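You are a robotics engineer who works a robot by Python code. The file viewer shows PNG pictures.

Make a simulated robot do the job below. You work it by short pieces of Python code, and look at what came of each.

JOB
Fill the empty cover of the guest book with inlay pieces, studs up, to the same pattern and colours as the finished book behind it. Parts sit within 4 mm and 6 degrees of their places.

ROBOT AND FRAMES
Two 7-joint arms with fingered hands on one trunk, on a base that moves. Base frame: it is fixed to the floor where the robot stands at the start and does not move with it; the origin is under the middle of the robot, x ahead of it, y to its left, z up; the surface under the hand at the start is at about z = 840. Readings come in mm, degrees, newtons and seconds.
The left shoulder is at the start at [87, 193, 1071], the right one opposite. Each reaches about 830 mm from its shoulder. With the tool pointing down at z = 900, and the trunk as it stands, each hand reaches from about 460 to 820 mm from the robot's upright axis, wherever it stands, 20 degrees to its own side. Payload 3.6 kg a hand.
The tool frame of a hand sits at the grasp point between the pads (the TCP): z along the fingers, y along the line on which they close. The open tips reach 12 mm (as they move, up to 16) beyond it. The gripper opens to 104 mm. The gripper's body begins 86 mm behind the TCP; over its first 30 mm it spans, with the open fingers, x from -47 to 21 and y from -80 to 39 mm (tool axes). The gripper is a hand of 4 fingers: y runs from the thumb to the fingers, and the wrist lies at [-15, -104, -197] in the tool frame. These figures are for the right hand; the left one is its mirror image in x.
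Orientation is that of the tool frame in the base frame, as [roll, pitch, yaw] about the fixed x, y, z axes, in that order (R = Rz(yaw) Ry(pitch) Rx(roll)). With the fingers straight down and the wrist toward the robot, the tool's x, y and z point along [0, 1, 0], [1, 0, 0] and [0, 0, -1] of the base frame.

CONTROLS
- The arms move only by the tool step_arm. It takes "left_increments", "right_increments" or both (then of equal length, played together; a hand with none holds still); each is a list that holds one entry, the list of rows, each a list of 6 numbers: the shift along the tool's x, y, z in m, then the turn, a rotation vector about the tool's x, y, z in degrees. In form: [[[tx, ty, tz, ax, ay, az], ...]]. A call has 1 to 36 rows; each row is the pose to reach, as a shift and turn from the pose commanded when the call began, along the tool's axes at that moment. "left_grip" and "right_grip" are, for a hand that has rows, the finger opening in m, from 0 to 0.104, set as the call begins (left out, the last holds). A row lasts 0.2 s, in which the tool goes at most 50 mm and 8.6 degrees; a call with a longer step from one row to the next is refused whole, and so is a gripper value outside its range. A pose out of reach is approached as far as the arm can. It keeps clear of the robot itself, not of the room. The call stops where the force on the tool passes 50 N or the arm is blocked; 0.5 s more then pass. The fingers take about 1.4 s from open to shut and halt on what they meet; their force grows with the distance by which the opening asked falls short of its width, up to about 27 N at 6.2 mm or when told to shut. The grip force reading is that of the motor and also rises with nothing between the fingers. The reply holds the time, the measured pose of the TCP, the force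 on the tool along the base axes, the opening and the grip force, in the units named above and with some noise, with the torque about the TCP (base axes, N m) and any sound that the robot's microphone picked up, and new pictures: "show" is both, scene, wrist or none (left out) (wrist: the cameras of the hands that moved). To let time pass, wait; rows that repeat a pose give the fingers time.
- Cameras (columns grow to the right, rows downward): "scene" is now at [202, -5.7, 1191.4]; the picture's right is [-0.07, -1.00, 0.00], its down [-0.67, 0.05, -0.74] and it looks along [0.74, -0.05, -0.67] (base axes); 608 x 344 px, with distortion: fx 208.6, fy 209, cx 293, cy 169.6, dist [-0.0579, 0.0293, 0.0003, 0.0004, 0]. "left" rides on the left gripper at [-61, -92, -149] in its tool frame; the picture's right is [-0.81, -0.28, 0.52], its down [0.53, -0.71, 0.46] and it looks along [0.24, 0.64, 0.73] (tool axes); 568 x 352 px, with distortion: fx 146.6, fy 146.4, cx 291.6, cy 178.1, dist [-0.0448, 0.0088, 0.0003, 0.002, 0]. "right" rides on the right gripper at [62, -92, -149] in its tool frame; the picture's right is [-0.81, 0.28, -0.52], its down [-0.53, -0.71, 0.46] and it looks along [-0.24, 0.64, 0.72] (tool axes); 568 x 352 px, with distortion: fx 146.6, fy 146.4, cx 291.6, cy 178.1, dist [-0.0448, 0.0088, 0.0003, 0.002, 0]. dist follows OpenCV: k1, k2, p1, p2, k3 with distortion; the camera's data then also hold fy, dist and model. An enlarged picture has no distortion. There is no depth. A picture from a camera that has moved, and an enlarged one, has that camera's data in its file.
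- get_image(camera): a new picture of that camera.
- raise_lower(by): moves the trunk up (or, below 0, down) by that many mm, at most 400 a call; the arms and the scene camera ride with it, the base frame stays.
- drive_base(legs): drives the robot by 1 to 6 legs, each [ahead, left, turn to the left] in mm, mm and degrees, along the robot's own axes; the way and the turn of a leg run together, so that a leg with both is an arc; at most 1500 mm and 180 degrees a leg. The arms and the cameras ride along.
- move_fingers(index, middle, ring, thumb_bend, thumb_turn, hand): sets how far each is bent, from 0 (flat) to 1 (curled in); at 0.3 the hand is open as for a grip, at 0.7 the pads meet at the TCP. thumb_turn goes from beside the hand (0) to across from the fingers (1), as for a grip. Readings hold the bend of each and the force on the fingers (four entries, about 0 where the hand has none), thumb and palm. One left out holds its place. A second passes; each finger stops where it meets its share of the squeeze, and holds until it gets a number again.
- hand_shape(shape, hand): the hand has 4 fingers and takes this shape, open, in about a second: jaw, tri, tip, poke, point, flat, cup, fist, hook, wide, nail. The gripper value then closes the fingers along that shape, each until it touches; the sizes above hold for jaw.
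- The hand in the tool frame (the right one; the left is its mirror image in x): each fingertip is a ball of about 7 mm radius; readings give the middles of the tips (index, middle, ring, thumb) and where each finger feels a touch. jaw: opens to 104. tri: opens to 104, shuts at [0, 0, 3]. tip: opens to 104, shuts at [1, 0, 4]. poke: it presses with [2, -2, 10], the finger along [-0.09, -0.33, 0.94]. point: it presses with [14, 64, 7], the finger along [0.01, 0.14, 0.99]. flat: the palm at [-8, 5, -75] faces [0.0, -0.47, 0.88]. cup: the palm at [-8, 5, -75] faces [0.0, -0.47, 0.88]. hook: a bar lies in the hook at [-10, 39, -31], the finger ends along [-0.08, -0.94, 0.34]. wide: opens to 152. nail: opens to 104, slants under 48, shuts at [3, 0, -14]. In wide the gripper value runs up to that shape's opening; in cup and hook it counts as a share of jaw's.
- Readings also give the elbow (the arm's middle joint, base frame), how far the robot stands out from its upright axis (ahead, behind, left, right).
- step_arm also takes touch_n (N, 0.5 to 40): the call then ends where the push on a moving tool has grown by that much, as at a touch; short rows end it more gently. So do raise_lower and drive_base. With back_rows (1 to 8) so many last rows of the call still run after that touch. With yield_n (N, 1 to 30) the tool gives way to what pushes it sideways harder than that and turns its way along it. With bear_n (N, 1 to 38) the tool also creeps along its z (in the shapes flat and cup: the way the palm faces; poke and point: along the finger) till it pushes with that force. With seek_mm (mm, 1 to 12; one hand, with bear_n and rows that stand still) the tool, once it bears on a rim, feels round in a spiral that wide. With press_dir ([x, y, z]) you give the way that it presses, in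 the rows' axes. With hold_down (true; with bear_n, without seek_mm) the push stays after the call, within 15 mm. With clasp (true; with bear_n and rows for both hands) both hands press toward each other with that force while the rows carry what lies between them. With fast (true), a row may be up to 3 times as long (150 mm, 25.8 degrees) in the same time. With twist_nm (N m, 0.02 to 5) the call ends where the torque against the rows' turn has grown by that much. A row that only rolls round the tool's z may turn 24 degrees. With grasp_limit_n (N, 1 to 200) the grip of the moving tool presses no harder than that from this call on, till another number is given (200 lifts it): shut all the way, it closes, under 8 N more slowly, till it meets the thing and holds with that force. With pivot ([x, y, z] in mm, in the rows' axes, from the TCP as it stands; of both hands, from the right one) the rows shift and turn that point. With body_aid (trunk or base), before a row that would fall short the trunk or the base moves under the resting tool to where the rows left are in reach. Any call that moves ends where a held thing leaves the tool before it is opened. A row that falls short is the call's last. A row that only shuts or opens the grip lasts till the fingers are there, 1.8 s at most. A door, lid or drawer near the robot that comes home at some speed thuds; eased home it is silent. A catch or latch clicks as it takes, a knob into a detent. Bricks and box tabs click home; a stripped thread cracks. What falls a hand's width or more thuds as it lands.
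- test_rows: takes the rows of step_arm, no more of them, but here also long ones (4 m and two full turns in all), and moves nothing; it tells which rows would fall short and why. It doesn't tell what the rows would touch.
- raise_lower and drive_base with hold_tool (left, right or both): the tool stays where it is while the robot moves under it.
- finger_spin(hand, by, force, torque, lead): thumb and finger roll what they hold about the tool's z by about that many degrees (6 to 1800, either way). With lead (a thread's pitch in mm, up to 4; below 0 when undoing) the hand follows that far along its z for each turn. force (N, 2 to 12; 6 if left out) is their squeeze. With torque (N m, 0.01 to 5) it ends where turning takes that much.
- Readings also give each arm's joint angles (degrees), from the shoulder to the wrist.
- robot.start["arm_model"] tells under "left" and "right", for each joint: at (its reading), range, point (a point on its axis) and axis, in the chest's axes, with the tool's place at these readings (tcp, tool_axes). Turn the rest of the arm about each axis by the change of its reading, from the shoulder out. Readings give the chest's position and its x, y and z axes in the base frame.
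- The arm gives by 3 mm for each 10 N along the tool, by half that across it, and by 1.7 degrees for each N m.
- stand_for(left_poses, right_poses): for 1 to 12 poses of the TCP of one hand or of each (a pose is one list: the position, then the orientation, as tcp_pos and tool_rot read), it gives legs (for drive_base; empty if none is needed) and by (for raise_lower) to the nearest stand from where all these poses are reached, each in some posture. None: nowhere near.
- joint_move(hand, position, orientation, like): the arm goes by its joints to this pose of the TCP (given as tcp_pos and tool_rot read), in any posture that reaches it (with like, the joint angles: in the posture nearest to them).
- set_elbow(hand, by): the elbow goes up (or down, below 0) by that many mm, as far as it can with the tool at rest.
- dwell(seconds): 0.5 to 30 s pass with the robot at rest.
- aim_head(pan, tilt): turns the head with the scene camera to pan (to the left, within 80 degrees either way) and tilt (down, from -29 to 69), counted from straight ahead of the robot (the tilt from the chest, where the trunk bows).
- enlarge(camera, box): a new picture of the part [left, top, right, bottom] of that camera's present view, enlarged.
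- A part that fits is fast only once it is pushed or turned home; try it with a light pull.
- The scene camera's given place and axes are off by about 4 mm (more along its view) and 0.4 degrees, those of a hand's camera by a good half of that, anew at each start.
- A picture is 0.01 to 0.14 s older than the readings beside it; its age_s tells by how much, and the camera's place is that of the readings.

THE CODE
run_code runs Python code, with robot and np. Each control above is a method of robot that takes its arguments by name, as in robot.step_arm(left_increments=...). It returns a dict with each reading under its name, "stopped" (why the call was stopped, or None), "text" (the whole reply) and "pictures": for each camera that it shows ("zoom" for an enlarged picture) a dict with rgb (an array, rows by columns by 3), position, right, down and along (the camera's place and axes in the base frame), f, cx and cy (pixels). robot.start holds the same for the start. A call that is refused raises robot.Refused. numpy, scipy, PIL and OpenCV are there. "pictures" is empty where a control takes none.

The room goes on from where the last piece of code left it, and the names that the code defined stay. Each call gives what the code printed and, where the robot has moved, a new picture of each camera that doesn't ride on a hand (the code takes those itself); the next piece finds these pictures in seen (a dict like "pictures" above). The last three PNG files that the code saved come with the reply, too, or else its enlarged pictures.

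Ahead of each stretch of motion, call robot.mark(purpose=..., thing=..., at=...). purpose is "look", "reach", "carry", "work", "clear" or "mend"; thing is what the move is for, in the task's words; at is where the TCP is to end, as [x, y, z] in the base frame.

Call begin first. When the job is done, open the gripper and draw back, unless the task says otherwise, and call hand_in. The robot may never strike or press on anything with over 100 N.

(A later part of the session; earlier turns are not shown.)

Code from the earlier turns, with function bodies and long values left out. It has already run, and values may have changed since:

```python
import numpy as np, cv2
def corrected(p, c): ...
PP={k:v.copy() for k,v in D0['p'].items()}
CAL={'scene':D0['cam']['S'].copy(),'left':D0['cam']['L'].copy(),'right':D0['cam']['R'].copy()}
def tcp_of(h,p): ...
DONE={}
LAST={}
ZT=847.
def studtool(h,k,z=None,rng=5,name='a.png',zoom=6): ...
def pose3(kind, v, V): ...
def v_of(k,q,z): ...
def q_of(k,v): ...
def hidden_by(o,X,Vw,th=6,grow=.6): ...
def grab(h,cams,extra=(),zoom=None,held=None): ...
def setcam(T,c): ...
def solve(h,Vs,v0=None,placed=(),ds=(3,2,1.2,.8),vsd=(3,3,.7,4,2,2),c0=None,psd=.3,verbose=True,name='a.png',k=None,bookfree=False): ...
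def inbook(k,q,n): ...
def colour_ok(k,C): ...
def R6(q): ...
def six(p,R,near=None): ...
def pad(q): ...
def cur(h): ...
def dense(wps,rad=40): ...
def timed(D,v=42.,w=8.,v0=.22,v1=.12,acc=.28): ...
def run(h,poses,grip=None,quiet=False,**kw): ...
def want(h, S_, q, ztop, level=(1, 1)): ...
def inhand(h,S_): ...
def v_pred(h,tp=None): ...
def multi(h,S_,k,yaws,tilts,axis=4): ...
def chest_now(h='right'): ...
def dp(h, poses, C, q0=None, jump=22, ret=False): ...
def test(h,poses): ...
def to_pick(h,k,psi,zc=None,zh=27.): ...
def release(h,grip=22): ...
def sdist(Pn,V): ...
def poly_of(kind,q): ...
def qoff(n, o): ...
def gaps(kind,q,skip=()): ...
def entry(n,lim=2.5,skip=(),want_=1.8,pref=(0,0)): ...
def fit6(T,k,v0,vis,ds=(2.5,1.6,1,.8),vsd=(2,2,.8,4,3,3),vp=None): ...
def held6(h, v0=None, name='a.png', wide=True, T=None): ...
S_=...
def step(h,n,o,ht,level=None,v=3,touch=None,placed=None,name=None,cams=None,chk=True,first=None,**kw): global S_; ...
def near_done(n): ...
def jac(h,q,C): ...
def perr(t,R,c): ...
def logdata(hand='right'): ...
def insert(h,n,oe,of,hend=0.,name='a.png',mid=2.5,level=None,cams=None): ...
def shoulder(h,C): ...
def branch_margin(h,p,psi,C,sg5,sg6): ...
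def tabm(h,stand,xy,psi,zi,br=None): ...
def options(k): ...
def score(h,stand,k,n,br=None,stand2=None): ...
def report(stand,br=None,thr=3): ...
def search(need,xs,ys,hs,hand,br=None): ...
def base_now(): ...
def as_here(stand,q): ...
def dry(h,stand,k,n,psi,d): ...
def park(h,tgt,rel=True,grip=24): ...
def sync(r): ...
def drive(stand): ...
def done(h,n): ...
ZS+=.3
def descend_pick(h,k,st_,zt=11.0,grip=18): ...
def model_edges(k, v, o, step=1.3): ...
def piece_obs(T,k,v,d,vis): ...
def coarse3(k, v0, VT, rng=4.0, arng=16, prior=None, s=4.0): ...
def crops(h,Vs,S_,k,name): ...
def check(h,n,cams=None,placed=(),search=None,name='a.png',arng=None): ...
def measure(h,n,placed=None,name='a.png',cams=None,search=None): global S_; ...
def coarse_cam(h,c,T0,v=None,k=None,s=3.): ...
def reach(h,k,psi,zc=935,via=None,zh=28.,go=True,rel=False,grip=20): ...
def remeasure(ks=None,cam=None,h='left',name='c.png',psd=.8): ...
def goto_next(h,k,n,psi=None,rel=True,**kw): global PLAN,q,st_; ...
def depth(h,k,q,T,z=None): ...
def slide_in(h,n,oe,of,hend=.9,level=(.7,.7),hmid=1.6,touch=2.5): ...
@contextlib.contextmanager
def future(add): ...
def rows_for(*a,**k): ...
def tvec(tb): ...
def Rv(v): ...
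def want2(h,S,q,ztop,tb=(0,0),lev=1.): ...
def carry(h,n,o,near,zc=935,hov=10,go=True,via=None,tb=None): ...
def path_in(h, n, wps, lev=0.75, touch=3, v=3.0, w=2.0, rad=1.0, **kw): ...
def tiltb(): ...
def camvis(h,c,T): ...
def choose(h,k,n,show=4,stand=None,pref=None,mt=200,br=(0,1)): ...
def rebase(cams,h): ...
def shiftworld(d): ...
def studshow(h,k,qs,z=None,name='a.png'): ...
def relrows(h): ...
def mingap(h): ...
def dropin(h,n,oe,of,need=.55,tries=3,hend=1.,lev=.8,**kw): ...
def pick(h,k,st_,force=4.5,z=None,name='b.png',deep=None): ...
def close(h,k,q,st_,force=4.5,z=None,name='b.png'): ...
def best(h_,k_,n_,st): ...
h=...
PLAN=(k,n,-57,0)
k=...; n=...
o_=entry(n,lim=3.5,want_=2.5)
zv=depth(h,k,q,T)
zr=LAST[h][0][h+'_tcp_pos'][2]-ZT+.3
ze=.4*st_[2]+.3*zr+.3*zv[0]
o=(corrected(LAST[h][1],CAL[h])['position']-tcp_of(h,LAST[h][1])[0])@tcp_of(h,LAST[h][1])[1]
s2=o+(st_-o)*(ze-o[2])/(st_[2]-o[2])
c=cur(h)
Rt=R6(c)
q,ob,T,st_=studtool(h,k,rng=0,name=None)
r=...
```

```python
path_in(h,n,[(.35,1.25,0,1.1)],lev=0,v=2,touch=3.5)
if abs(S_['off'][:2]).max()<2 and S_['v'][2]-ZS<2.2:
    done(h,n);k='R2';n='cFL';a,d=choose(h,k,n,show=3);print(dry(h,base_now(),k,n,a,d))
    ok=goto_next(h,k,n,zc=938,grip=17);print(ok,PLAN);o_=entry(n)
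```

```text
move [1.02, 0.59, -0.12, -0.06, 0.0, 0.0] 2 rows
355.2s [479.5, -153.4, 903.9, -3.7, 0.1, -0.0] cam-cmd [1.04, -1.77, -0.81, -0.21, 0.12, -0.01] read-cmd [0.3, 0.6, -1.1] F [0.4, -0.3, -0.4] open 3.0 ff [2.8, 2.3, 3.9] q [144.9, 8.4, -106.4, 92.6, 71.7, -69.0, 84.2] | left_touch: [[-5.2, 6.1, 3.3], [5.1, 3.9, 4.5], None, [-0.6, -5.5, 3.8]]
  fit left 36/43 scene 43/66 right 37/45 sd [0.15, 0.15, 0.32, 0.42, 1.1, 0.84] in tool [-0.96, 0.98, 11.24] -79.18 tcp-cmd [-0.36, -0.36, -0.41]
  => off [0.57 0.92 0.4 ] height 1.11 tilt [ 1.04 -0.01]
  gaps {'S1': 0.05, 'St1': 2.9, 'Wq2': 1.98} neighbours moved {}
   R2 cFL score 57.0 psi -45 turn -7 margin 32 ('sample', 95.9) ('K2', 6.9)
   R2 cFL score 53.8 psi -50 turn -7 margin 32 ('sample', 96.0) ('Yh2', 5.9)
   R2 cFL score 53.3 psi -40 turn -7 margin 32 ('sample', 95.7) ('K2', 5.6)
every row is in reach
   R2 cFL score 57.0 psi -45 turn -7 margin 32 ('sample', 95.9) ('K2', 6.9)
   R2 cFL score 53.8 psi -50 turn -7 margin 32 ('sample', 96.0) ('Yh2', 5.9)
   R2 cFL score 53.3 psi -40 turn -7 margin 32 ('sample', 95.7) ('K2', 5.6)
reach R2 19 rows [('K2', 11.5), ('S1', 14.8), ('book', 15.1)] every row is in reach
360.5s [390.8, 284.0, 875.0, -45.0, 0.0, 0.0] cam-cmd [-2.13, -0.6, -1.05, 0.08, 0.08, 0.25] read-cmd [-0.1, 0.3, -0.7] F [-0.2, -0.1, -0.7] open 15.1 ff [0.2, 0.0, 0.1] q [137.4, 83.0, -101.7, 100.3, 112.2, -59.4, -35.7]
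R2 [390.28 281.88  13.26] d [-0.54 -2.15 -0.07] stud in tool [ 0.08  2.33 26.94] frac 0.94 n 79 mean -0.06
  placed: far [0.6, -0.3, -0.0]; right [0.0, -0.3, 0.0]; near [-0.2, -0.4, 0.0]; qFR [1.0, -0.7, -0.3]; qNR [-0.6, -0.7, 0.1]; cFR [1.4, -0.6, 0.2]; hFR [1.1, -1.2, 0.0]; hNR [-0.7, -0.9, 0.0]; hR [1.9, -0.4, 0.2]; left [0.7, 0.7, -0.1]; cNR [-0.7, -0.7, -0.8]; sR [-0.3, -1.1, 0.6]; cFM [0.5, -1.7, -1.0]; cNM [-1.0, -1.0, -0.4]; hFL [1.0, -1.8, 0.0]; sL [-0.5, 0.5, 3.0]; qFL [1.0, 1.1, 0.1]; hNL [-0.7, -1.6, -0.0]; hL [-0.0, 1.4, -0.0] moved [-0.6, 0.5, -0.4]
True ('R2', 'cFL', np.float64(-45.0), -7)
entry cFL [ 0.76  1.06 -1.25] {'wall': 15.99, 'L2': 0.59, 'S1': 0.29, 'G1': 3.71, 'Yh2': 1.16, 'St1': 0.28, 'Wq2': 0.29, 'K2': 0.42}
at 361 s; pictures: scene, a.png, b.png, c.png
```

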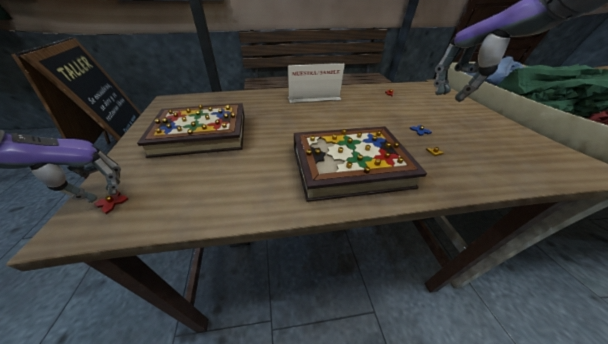

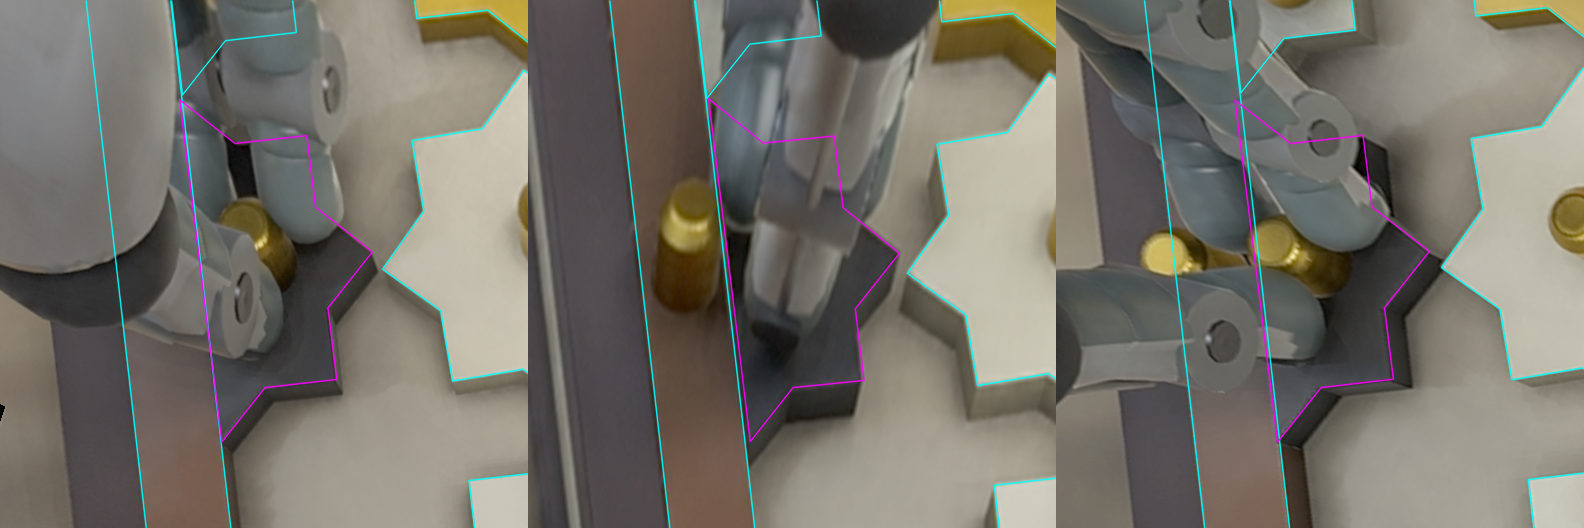

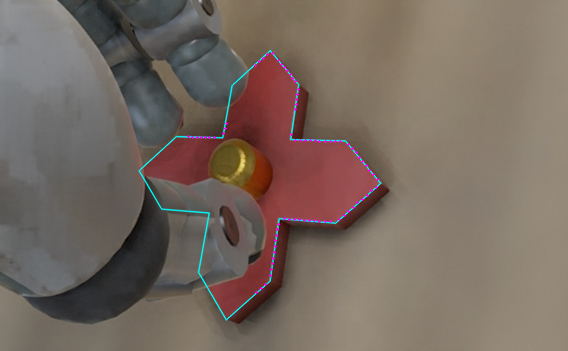

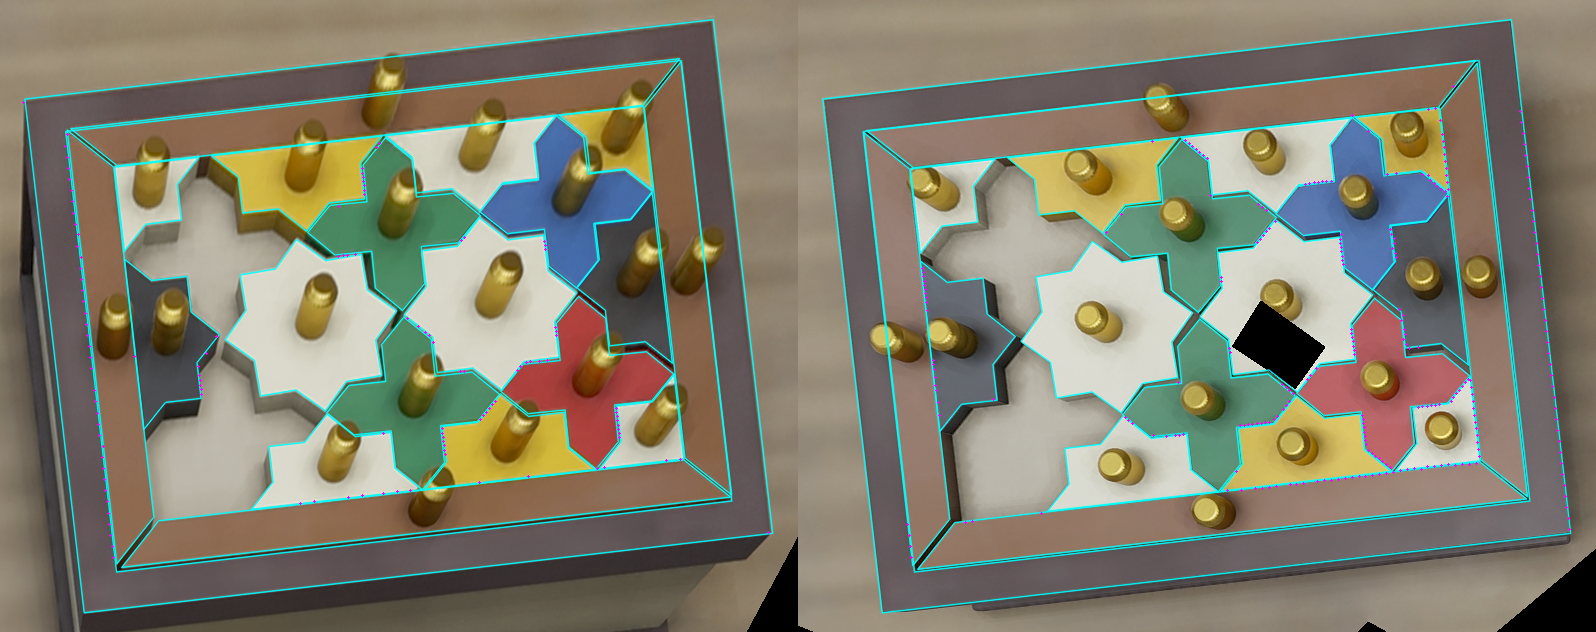

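```python
r=pick(h,k,st_)
if r:
    o_=np.array([.5,1.3,0]);r=carry(h,n,o_,PLAN[2]+PLAN[3],zc=942,hov=14.5,tb=(9,0))
    if r: measure(h,n,search=True);print(tiltb())
```

```text
361.9s [391.1, 283.3, 858.5, -45.0, 0.1, 0.1] cam-cmd [0.98, -0.03, 1.26, 0.1, -0.02, 0.13] read-cmd [-0.2, 0.8, -0.9] F [0.1, -0.6, 0.0] open 15.5 ff [0.0, 0.1, 0.0] q [135.4, 82.7, -102.3, 100.0, 112.1, -57.0, -36.7]
R2 [392.34 282.14  14.22] d [2.06 0.26 0.96] stud in tool [-0.58  0.97 12.84] frac 0.82 n 47 mean -0.02
  z cam 12.8 read 10.9 vision 11.9 (35) -> 12.0
362.4s [391.1, 283.3, 857.3, -45.0, 0.1, 0.1] cam-cmd [0.47, 2.12, 0.73, 0.19, -0.07, 0.07] read-cmd [-0.1, 0.8, -0.2] F [0.3, -0.7, 2.5] open 15.6 ff [1.9, 0.0, 0.1] q [135.3, 82.7, -102.3, 100.0, 112.1, -56.8, -36.8] | left_touch: [[-8.0, 16.7, 11.2], None, None, None]
R2 [391.1  284.59  14.03] d [-1.24  2.45 -0.18] stud in tool [-0.88  0.22 11.07] frac 0.86 n 48 mean -0.05
363.5s [391.1, 283.3, 857.3, -45.0, 0.1, 0.1] cam-cmd [-0.05, 2.42, 0.84, 0.19, -0.06, 0.12] read-cmd [-0.6, 1.1, -0.2] F [-0.6, 1.2, 3.5] open 2.7 ff [5.1, 1.6, 4.8] q [135.3, 82.7, -102.3, 99.9, 112.1, -56.9, -36.8] | left_mean force: [-0.03, 0.1, 2.46] | left_touch: [[-4.9, 7.2, 8.5], [4.1, 3.5, 3.8], None, [-0.6, -4.8, 3.4]]
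held R2 [-0.68  0.88 11.3 ] 58.8
  in hand R2 [-0.66 -0.22 11.36] dyaw 56.95 normal in tool [-1.3 -0.6] fit 40/44
carry R2 cFL [ 514.9 -172.3  916.9  -50.4    8.9    1. ] 21 rows {'hand': [('book', 15.1), ('Wq2', 15.5), ('Yh2', 19.0)], 'piece': [('Wq2', 4.8), ('book', 8.5), ('Yh2', 9.3)]} every row is in reach
368.2s [514.9, -172.3, 916.9, -50.4, 8.9, 1.0] cam-cmd [-0.74, 0.24, 1.41, 0.11, -0.2, -0.02] read-cmd [0.2, -0.5, 0.6] F [-0.3, 0.1, -0.5] open 2.2 ff [3.4, 1.6, 4.1] q [138.9, 5.7, -99.5, 68.9, 96.2, -59.3, 10.3] | left_touch: [[-4.6, 4.5, 4.4], [3.9, 4.5, 4.3], None, [-0.5, -5.5, 4.8]]
  fit left 69/74 scene 102/142 right 83/100 sd [0.11, 0.1, 0.14, 0.27, 0.32, 0.33] in tool [-1.07, 0.25, 11.56] 54.74 tcp-cmd [0.0, 0.55, 0.73]
  => off [ 0.35  1.18 -1.73] height 15.35 tilt [9.53 1.84]
  gaps {'L2': 1.0, 'S1': 0.17, 'G1': 4.05, 'Yh2': 1.67, 'St1': -0.1, 'Wq2': 0.31, 'K2': 0.12} neighbours moved {}
[9.67 0.73]
at 368 s; pictures: scene, b.png, a.png
```

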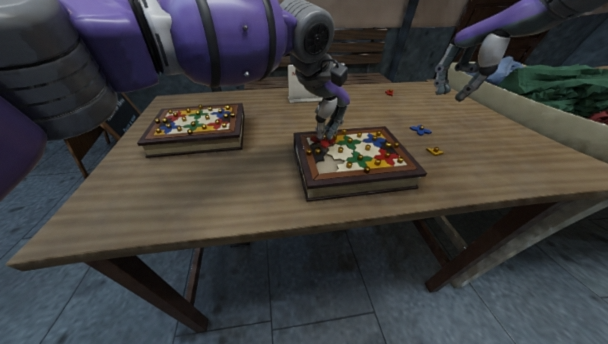

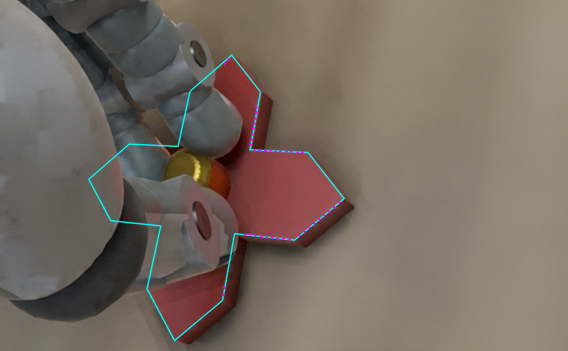

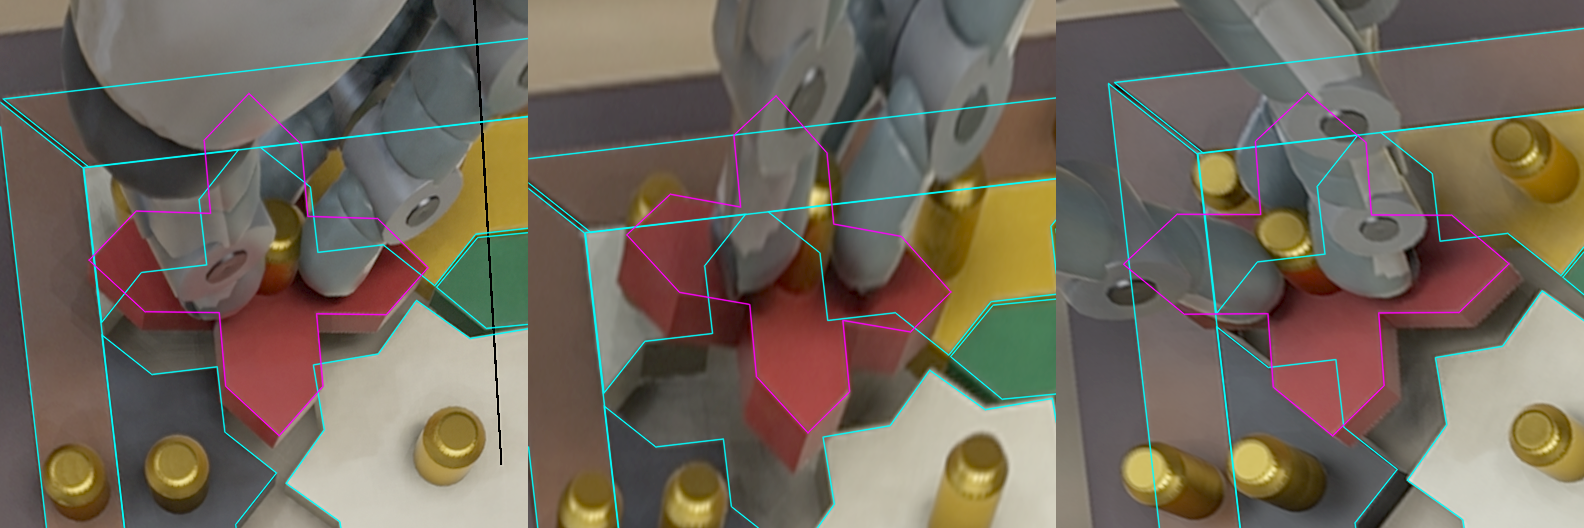

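```python
path_in(h,n,[(.3,1.5,-1.,8.,9.5,.3)],v=3,w=1.5,touch=2.5);print(tiltb())
```

```text
move [-0.19, 0.34, -7.34, 0.73, -0.11, -0.46] 4 rows
369.3s [514.6, -172.1, 910.0, -49.6, 8.8, 0.6] cam-cmd [-0.19, 0.52, 1.08, -0.08, 0.02, 0.15] read-cmd [0.3, 0.8, 0.7] F [0.4, -0.1, 0.3] open 2.2 ff [3.4, 1.6, 4.1] q [138.6, 6.1, -100.2, 70.4, 94.7, -58.2, 12.2] | left_touch: [[-5.1, 5.8, 3.3], [4.0, 4.7, 4.2], None, [-0.1, -5.0, 3.9]]
  fit left 67/76 scene 106/132 right 76/91 sd [0.11, 0.1, 0.14, 0.27, 0.31, 0.33] in tool [-1.1, 0.26, 11.56] 54.73 tcp-cmd [-0.63, 0.54, 1.29]
  => off [-0.36  1.56 -1.19] height 8.55 tilt [9.59 1.54]
  gaps {'L2': 1.7, 'S1': -0.21, 'G1': 4.56, 'Yh2': 2.27, 'St1': -0.08, 'Wq2': 0.31, 'K2': -0.23} neighbours moved {}
[9.7  0.43]
at 369 s; pictures: scene, a.png
```

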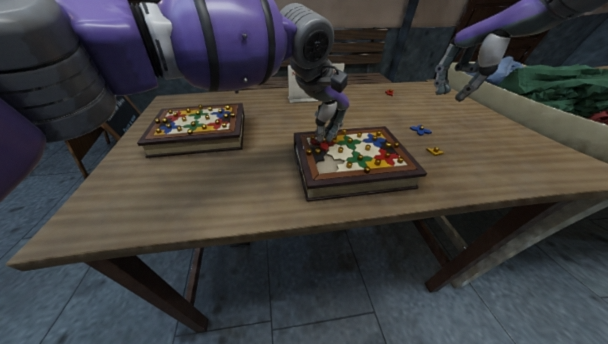

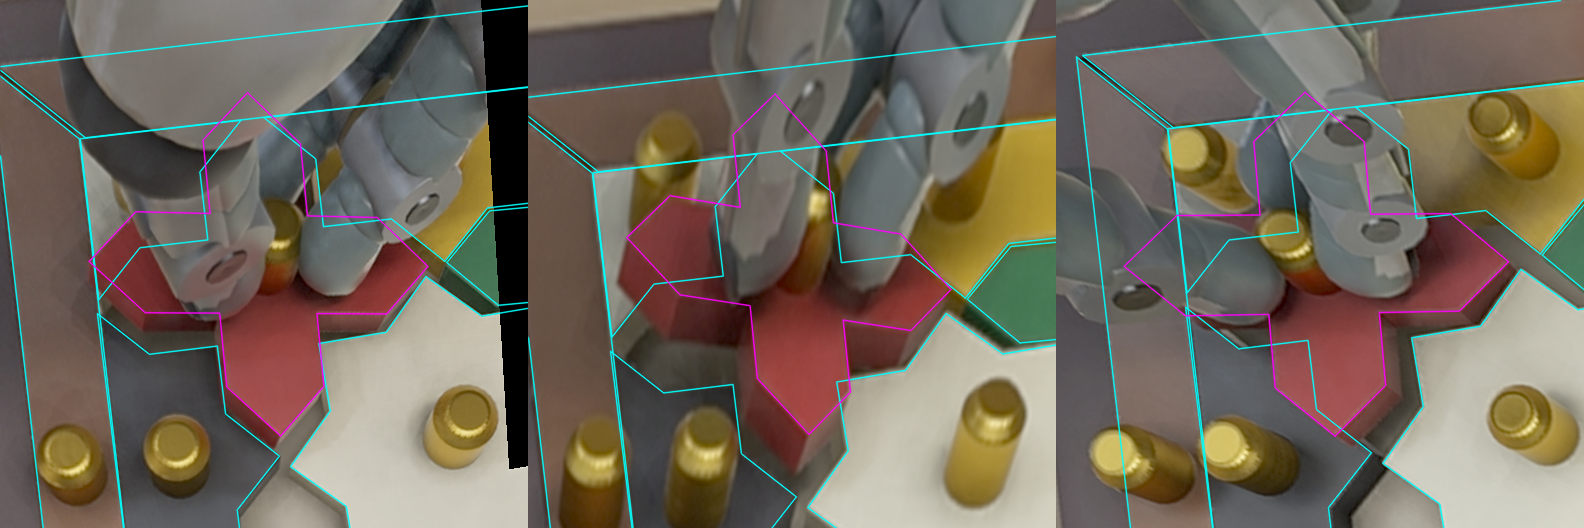

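```python
t_=tiltb();path_in(h,n,[(.4,1.4,-1.,7.2,*t_),(.5,1.1,-.8,6.0,*t_),(.8,-2.2,0,5.8,*t_)],v=1.6,w=1.2,touch=3.,rad=.5);print(tiltb())
print({p_:inbook(p_,q_,DONE[p_]).round(2) for p_,q_ in S_['p'].items() if p_ in('St1','Yh2','K2','Wq2')})
```

```text
move [1.56, -3.59, -2.75, 1.19, 0.02, -0.02] 5 rows
370.7s [516.2, -175.6, 907.3, -48.4, 8.8, 0.6] cam-cmd [0.28, -0.24, 0.6, -0.27, -0.12, -0.26] read-cmd [-0.3, 0.3, -0.1] F [-0.3, 0.0, 0.1] open 2.2 ff [3.3, 1.6, 4.0] q [138.4, 5.4, -100.6, 70.1, 93.5, -57.7, 14.0] | left_touch: [[-5.6, 4.8, 5.1], [3.8, 6.0, 4.4], None, [0.2, -4.8, 2.8]]
  fit left 60/75 scene 105/121 right 59/67 sd [0.12, 0.1, 0.14, 0.28, 0.36, 0.36] in tool [-1.19, 0.23, 11.46] 54.7 tcp-cmd [-0.39, 0.35, 0.22]
  => off [ 0.99 -2.47 -0.12] height 4.83 tilt [8.91 1.54]
  gaps {'L2': 0.35, 'S1': 3.81, 'G1': 0.1, 'Yh2': -0.09, 'St1': -3.48, 'Wq2': 0.6, 'K2': 1.63} neighbours moved {'St1': [0.2, -0.4, -0.1]}
[9.03 0.51]
{'Yh2': array([ 0.98, -1.86, -0.04]), 'St1': array([-0.29,  0.14,  2.88]), 'Wq2': array([ 1.  ,  1.1 , -0.06]), 'K2': array([-0.06,  1.36,  0.06])}
at 371 s; pictures: scene, a.png
```

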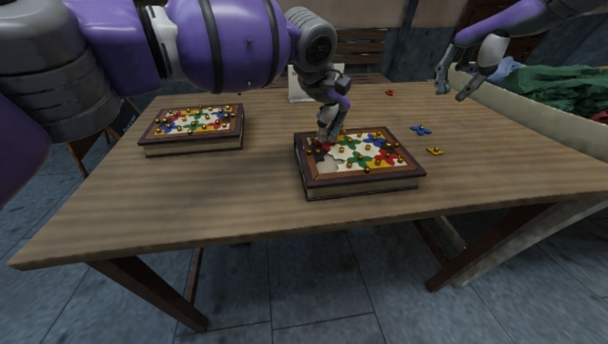

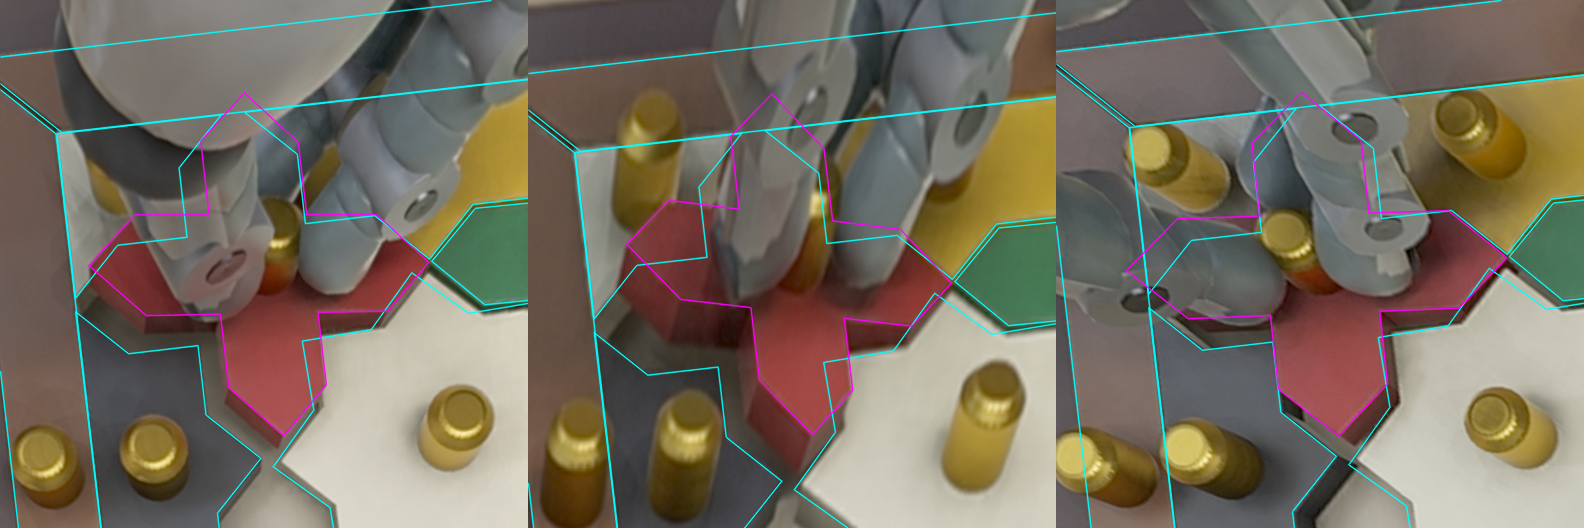

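```python
PP['St1']=qoff('sL',(-.1,-1.,0))
path_in(h,n,[(.7,-1.7,0,3.5,6,.3),(.6,-1.0,0,2.3,3.2,.2),(.7,-.4,0,1.2,.8,0)],v=1.6,w=1.6,touch=3.5,rad=.5);print(tiltb())
print({p_:inbook(p_,q_,DONE[p_]).round(2) for p_,q_ in S_['p'].items() if p_ in('St1','Yh2','K2','Wq2')})
```

```text
move [-0.82, 3.65, -3.62, 0.19, -8.11, -1.45] 7 rows
372.5s [515.4, -172.0, 903.6, -48.2, 0.7, -0.9] cam-cmd [0.04, 0.75, 1.41, 0.09, 0.16, -0.19] read-cmd [1.5, 0.5, -0.7] F [0.2, 0.5, 0.0] open 2.2 ff [3.5, 1.6, 4.1] q [136.5, 11.7, -100.4, 77.3, 91.0, -49.5, 17.9] | left_touch: [[-4.4, 5.6, 4.5], [3.5, 5.0, 3.7], None, [0.3, -4.3, 4.0]]
  fit left 39/42 scene 79/85 right 60/63 sd [0.14, 0.11, 0.15, 0.35, 0.36, 0.38] in tool [-1.04, 0.21, 11.74] 55.05 tcp-cmd [-0.36, 0.74, 0.62]
  => off [0.88 0.14 0.41] height 1.31 tilt [1.91 0.28]
  gaps {'L2': 0.46, 'S1': 1.21, 'G1': 2.65, 'Yh2': 0.61, 'St1': 1.58, 'Wq2': 0.84, 'K2': 1.32} neighbours moved {'St1': [-0.6, -0.6, 0.3]}
[1.92 0.06]
{'Yh2': array([ 1.1 , -1.86,  0.  ]), 'St1': array([-0.73, -1.57,  0.29]), 'Wq2': array([1.04, 1.05, 0.06]), 'K2': array([0.06, 1.4 , 0.32])}
at 373 s; pictures: scene, a.png
```

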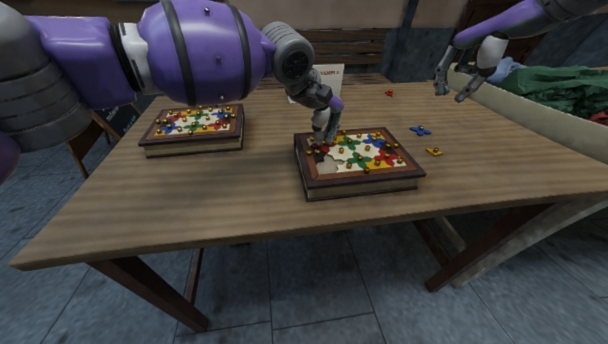

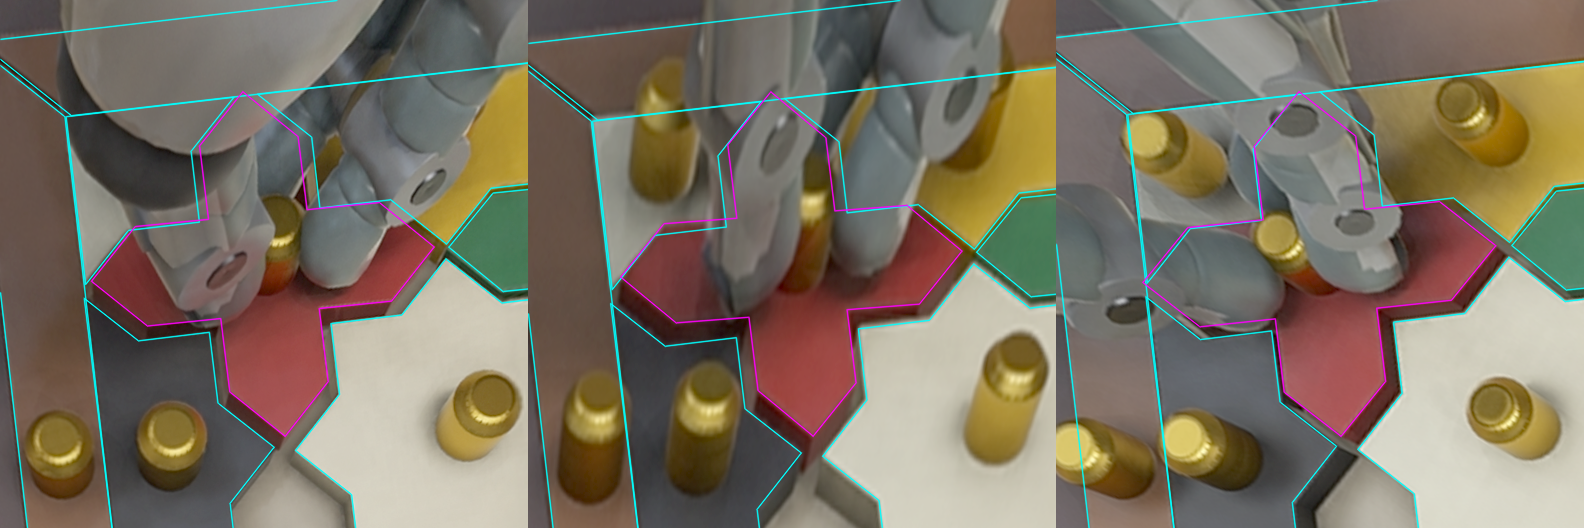

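```python
done(h,n);PP['St1']=S_['p']['St1'].copy()
r=park(h,[500,100,1045,-50],grip=17)
if r and not r['stopped']:
    S=remeasure(h='right',cam=['scene','left','right'])
    h='right';CAMS=['right','scene','left'];k='Yq2';n='qNL';a,d=choose(h,k,n,show=6)
    for a in(-40,-20,0,10): print(a,dry(h,base_now(),k,n,a,d)[:100])
    entry(n,lim=4.5,want_=3)
```

```text
15 every row is in reach [('Yh2', 10.0, np.float64(0.0)), ('R2', 10.5, np.float64(0.0)), ('K2', 12.7, np.float64(0.0))]
376.7s [500.0, 100.0, 1045.0, -50.0, 0.0, 0.0] cam-cmd [1.07, -0.01, 1.1, 0.1, 0.04, -0.12] read-cmd [0.6, 0.1, 1.4] F [1.0, 0.3, -0.6] open 16.9 ff [0.0, 0.0, 0.0] q [145.4, 45.4, -88.3, 79.1, 111.8, -73.1, -16.4]
  placed: far [0.4, -0.4, -0.1]; right [0.0, -0.5, 0.1]; near [-0.2, -0.5, 0.0]; qFR [1.0, -0.9, -0.1]; qNR [-0.6, -0.9, 0.1]; cFR [1.4, -0.8, 0.1]; hFR [1.0, -1.4, 0.0]; hNR [-0.7, -1.1, 0.0]; hR [1.9, -0.6, 0.2] fit 153/257; left [0.7, 0.5, -0.1]; cNR [-0.8, -0.7, -1.0]; sR [-0.4, -1.3, 0.6]; cFM [0.4, -1.9, -0.8]; cNM [-0.6, -1.1, -0.1] moved [0.4, -0.0, 0.3]; hFL [1.0, -2.0, -0.0]; sL [-0.8, -1.7, 0.3]; qFL [1.0, 1.0, 0.0]; hNL [-0.7, -1.8, -0.0]; hL [-0.2, 1.2, -0.1]; cFL [0.9, 0.4, 1.5] moved [0.0, 0.3, 1.1]
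   Yq2 qNL score 57.2 psi -15 turn -12 margin 18 ('B2', 60.5) ('K2', 15.1)
   Yq2 qNL score 57.1 psi -20 turn -12 margin 18 ('B2', 60.3) ('K2', 16.9)
   Yq2 qNL score 56.9 psi -25 turn -12 margin 18 ('B2', 60.6) ('K2', 18.9)
   Yq2 qNL score 56.9 psi -10 turn -12 margin 17 ('B2', 61.1) ('K2', 13.6)
   Yq2 qNL score 56.6 psi -5 turn -12 margin 17 ('B2', 61.1) ('K2', 12.5)
   Yq2 qNL score 56.2 psi -30 turn -12 margin 17 ('B2', 61.2) ('Wh2', 18.1)
-40 every row is in reach
-20 every row is in reach
0 every row is in reach
10 right hand would fall short: row 1, 2, 3 (row 1: joint 7 at its end (1 is at the shoulder); short by
entry qNL [ 1.42 -2.13  0.  ] {'wall': 18.34, 'L1': 2.3, 'S1': 3.29, 'Wh2': 2.29, 'K2': 2.29}
at 377 s; pictures: scene, c.png
```

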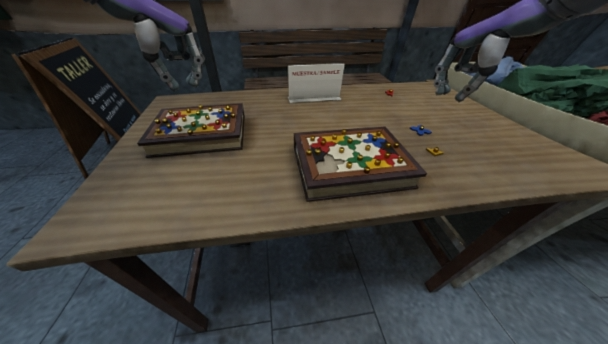

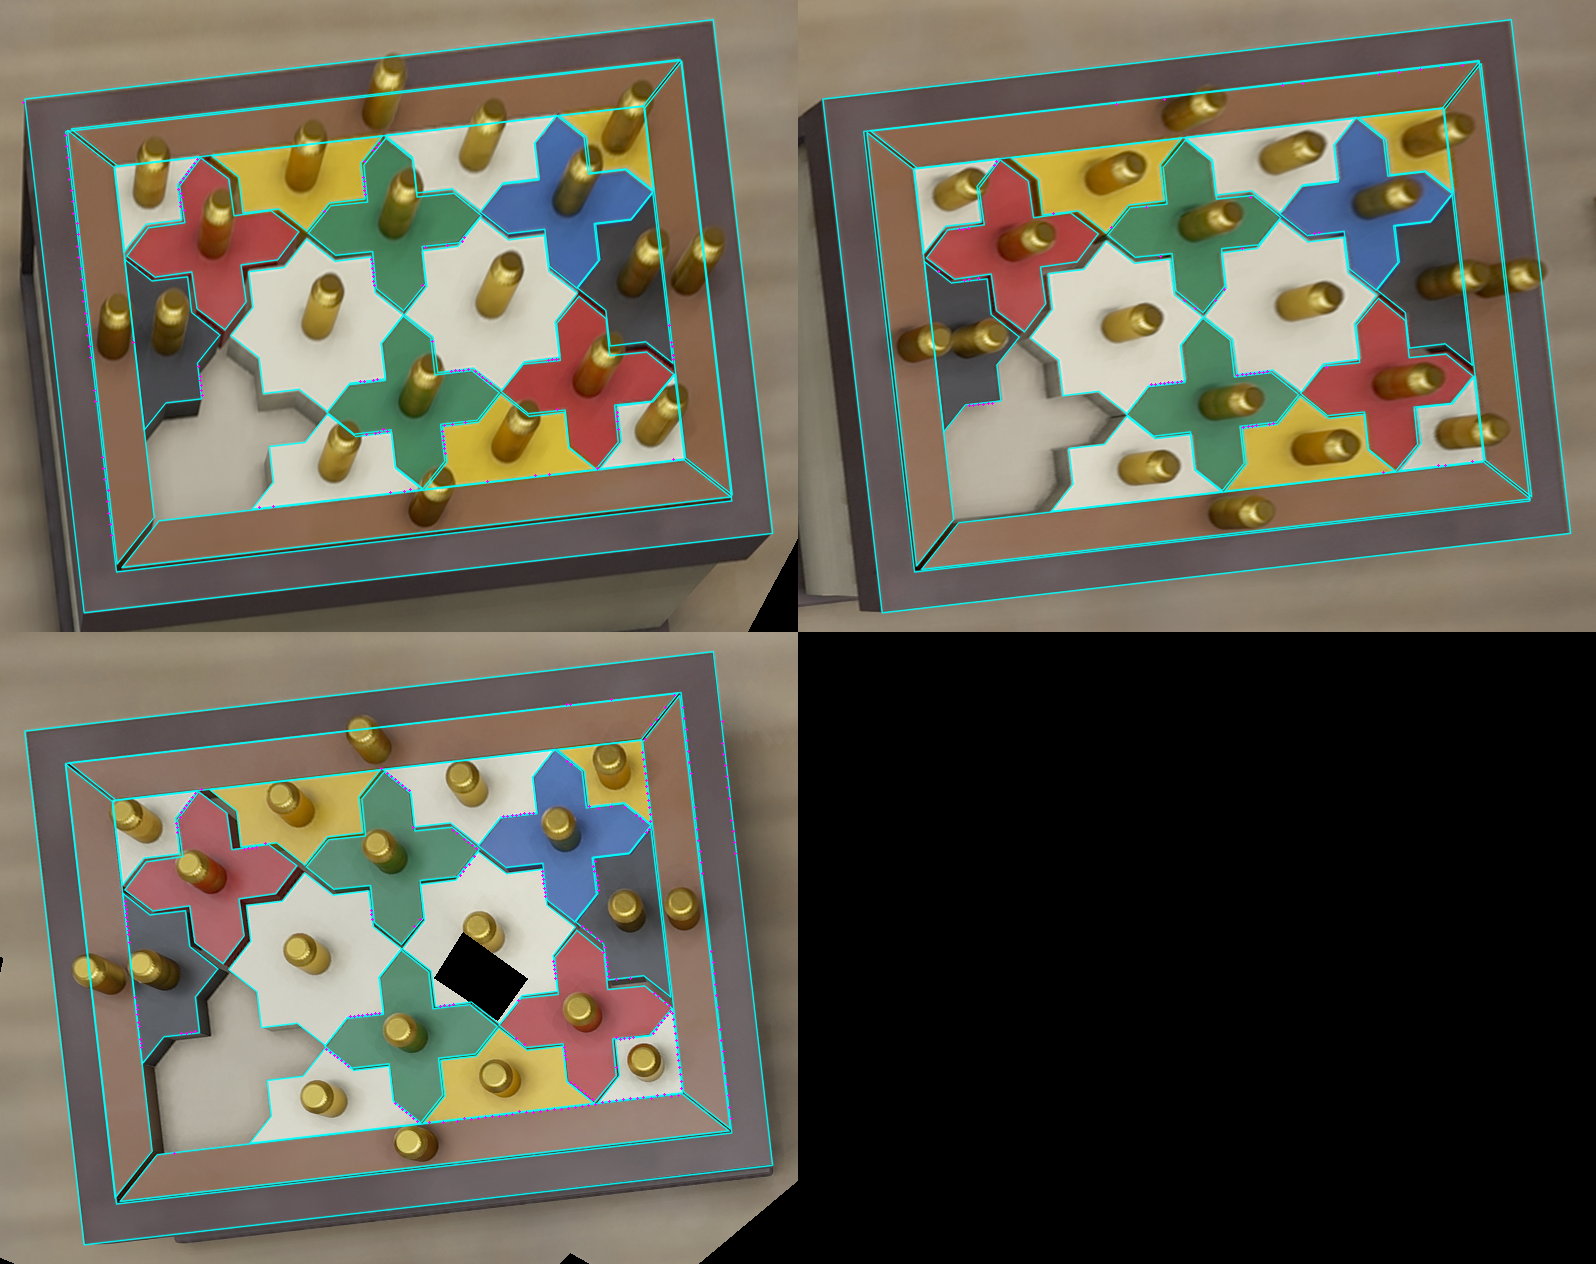

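```python
ok=goto_next(h,k,n,psi=-20,rel=False,zc=945);print(ok,PLAN);o_=entry(n,lim=4.5,want_=3)
print(depth(h,k,q,studtool(h,k,rng=0,name=None)[2]),LAST[h][0][h+'_tcp_pos'][2]-ZT+.3)
```

```text
Yq2 qNL score 57.2 psi -15 turn -12 margin 18 ('B2', 60.5) ('K2', 15.1)
   Yq2 qNL score 57.1 psi -20 turn -12 margin 18 ('B2', 60.3) ('K2', 16.9)
   Yq2 qNL score 56.9 psi -25 turn -12 margin 18 ('B2', 60.6) ('K2', 18.9)
reach Yq2 10 rows [('B2', 64.6), ('book', 89.4), ('S2', 103.7)] every row is in reach
379.1s [539.7, -484.6, 875.0, -20.0, 0.0, 0.0] cam-cmd [1.1, -2.2, -0.81, 0.04, -0.15, 0.07] read-cmd [0.1, -1.2, -1.1] F [-0.7, 0.7, 0.2] open 19.4 ff [0.0, 0.0, 0.0] q [130.6, 67.7, -96.1, 88.6, -115.3, 63.5, -130.0]
Yq2 [ 526.56 -475.47  333.92] d [1.76 1.83 0.09] stud in tool [ 4.12 -0.75 27.18] frac 1.00 n 48 mean -0.01
  placed: far [0.2, -0.5, -0.1]; right [0.0, -0.7, 0.0]; near [-0.2, -0.6, 0.0]; qFR [0.9, -1.0, -0.2]; qNR [-0.6, -0.9, 0.2]; cFR [1.5, -1.0, -0.1]; hFR [0.9, -1.5, 0.1]; hNR [-0.7, -1.1, 0.1]; hR [1.6, -0.8, 0.3] fit 84/161; left [0.8, 0.3, -0.0]; cNR [-0.9, -0.6, -1.1]; sR [-0.4, -1.3, 0.6]; cFM [0.1, -1.9, -1.5] moved [-0.3, -0.0, -0.7]; cNM [-0.2, -1.3, 0.1]; hFL [1.0, -2.1, -0.1]; sL [-0.8, -1.8, 0.3]; qFL [1.0, 0.8, 0.0]; hNL [-0.7, -1.9, -0.0]; hL [-0.3, 1.2, -0.2]; cFL [0.9, 0.4, 1.6]
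True ('Yq2', 'qNL', -20, -12)
entry qNL [ 1.48 -2.28 -0.  ] {'wall': 18.4, 'L1': 2.3, 'S1': 3.23, 'Wh2': 2.29, 'K2': 2.29}
Yq2 [ 526.52 -475.44  333.85] d [-0.04  0.04 -0.07] stud in tool [ 4.12 -0.8  27.18] frac 1.00 n 48 mean -0.01
(np.float64(25.652898940816538), np.int64(42)) 26.84579407991753
at 379 s; pictures: scene, b.png, c.png
```

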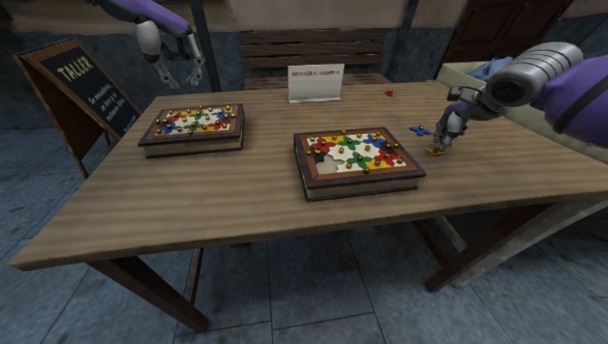

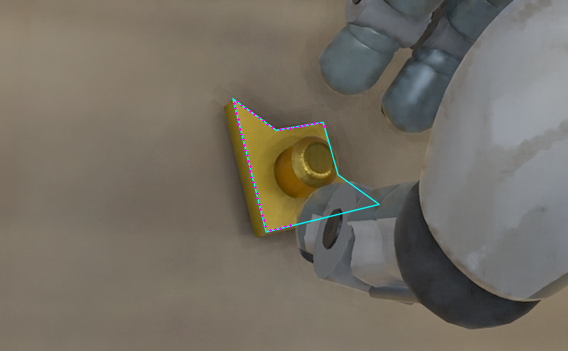

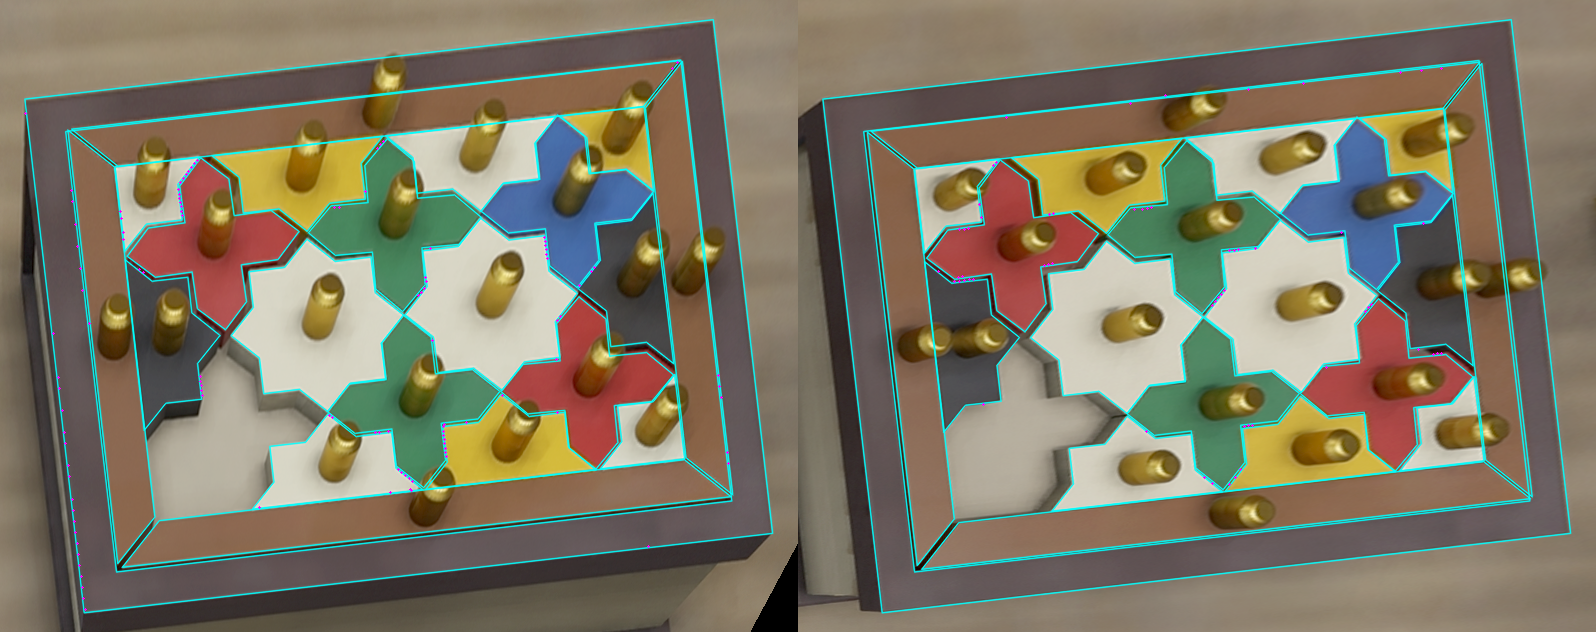

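```python
r=descend_pick(h,k,st_,12.1)
q,ob,T,st_=studtool(h,k,rng=2,name='b.png');PP[k]=q;print(depth(h,k,q,T),r[h+'_tcp_pos'][2]-ZT+.3,r[h+'_fingertips'])
```

```text
380.4s [539.3, -481.3, 859.6, -20.0, -0.0, 0.0] cam-cmd [-2.13, -0.23, 0.05, 0.04, -0.1, 0.01] read-cmd [-1.3, 1.2, -0.1] F [0.0, -0.4, 0.7] open 17.7 ff [0.0, 0.1, 0.0] q [128.9, 67.6, -96.5, 89.8, -116.9, 62.3, -127.9]
Yq2 [ 524.6  -475.66  333.83] d [-1.96 -0.19 -0.09] stud in tool [-0.53  2.73 12.69] frac 0.97 n 31 mean 0.01
(np.float64(11.257248789478858), np.int64(31)) 12.845794079917528 [[8.9, 15.9, 4.0], [-8.6, 16.6, 3.8], [-25.6, -7.0, -55.6], [0.4, -16.8, 2.7]]
at 380 s; pictures: scene, b.png
```

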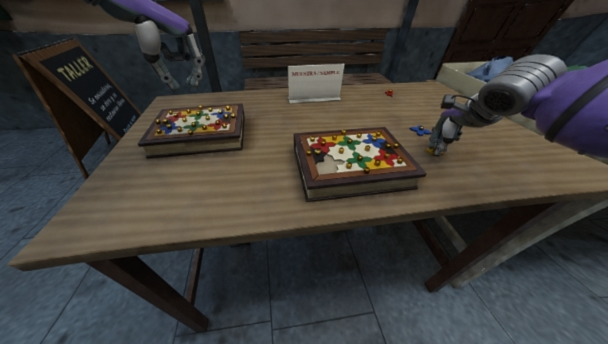

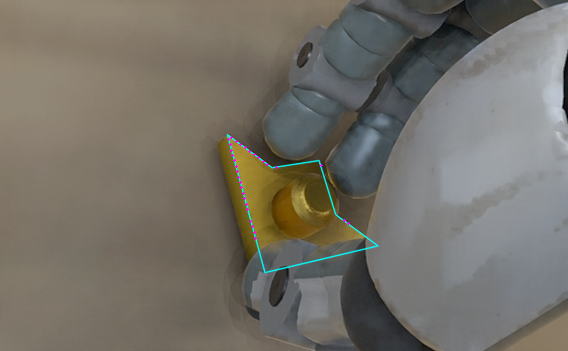

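```python
c=cur(h);Rt=R6(c);r=run(h,[c+np.r_[Rt@[-.6,.9,.65],0,0,0]],touch_n=2.5)
q,ob,T,st_=studtool(h,k,rng=2,name=None);PP[k]=q;zr=r[h+'_tcp_pos'][2]-ZT+.3;print(depth(h,k,q,T),zr)
if 11.2<(st_[2]+zr)/2<12.45:
    r=close(h,k,q,st_)
    if r:
        r=carry(h,n,o_,PLAN[2]+PLAN[3],zc=939,hov=10.5)
        if r: measure(h,n,search=True);print(tiltb())
```

```text
381.1s [539.9, -482.2, 858.9, -20.0, -0.0, 0.0] cam-cmd [-1.37, 0.82, 0.69, 0.13, -0.1, -0.06] read-cmd [-0.7, 0.7, 0.2] F [0.5, -0.4, 0.6] open 17.7 ff [0.0, 0.0, 0.0] q [128.8, 67.6, -96.5, 89.8, -116.9, 62.2, -127.8]
Yq2 [ 526.44 -476.07  333.98] d [ 1.83 -0.41  0.15] stud in tool [-0.9   3.33 12.68] frac 1.00 n 30 mean 0.00
(np.float64(12.629081589252063), np.int64(29)) 12.445794079917551
at 381 s; pictures: scene, 2489_zoom.png
```

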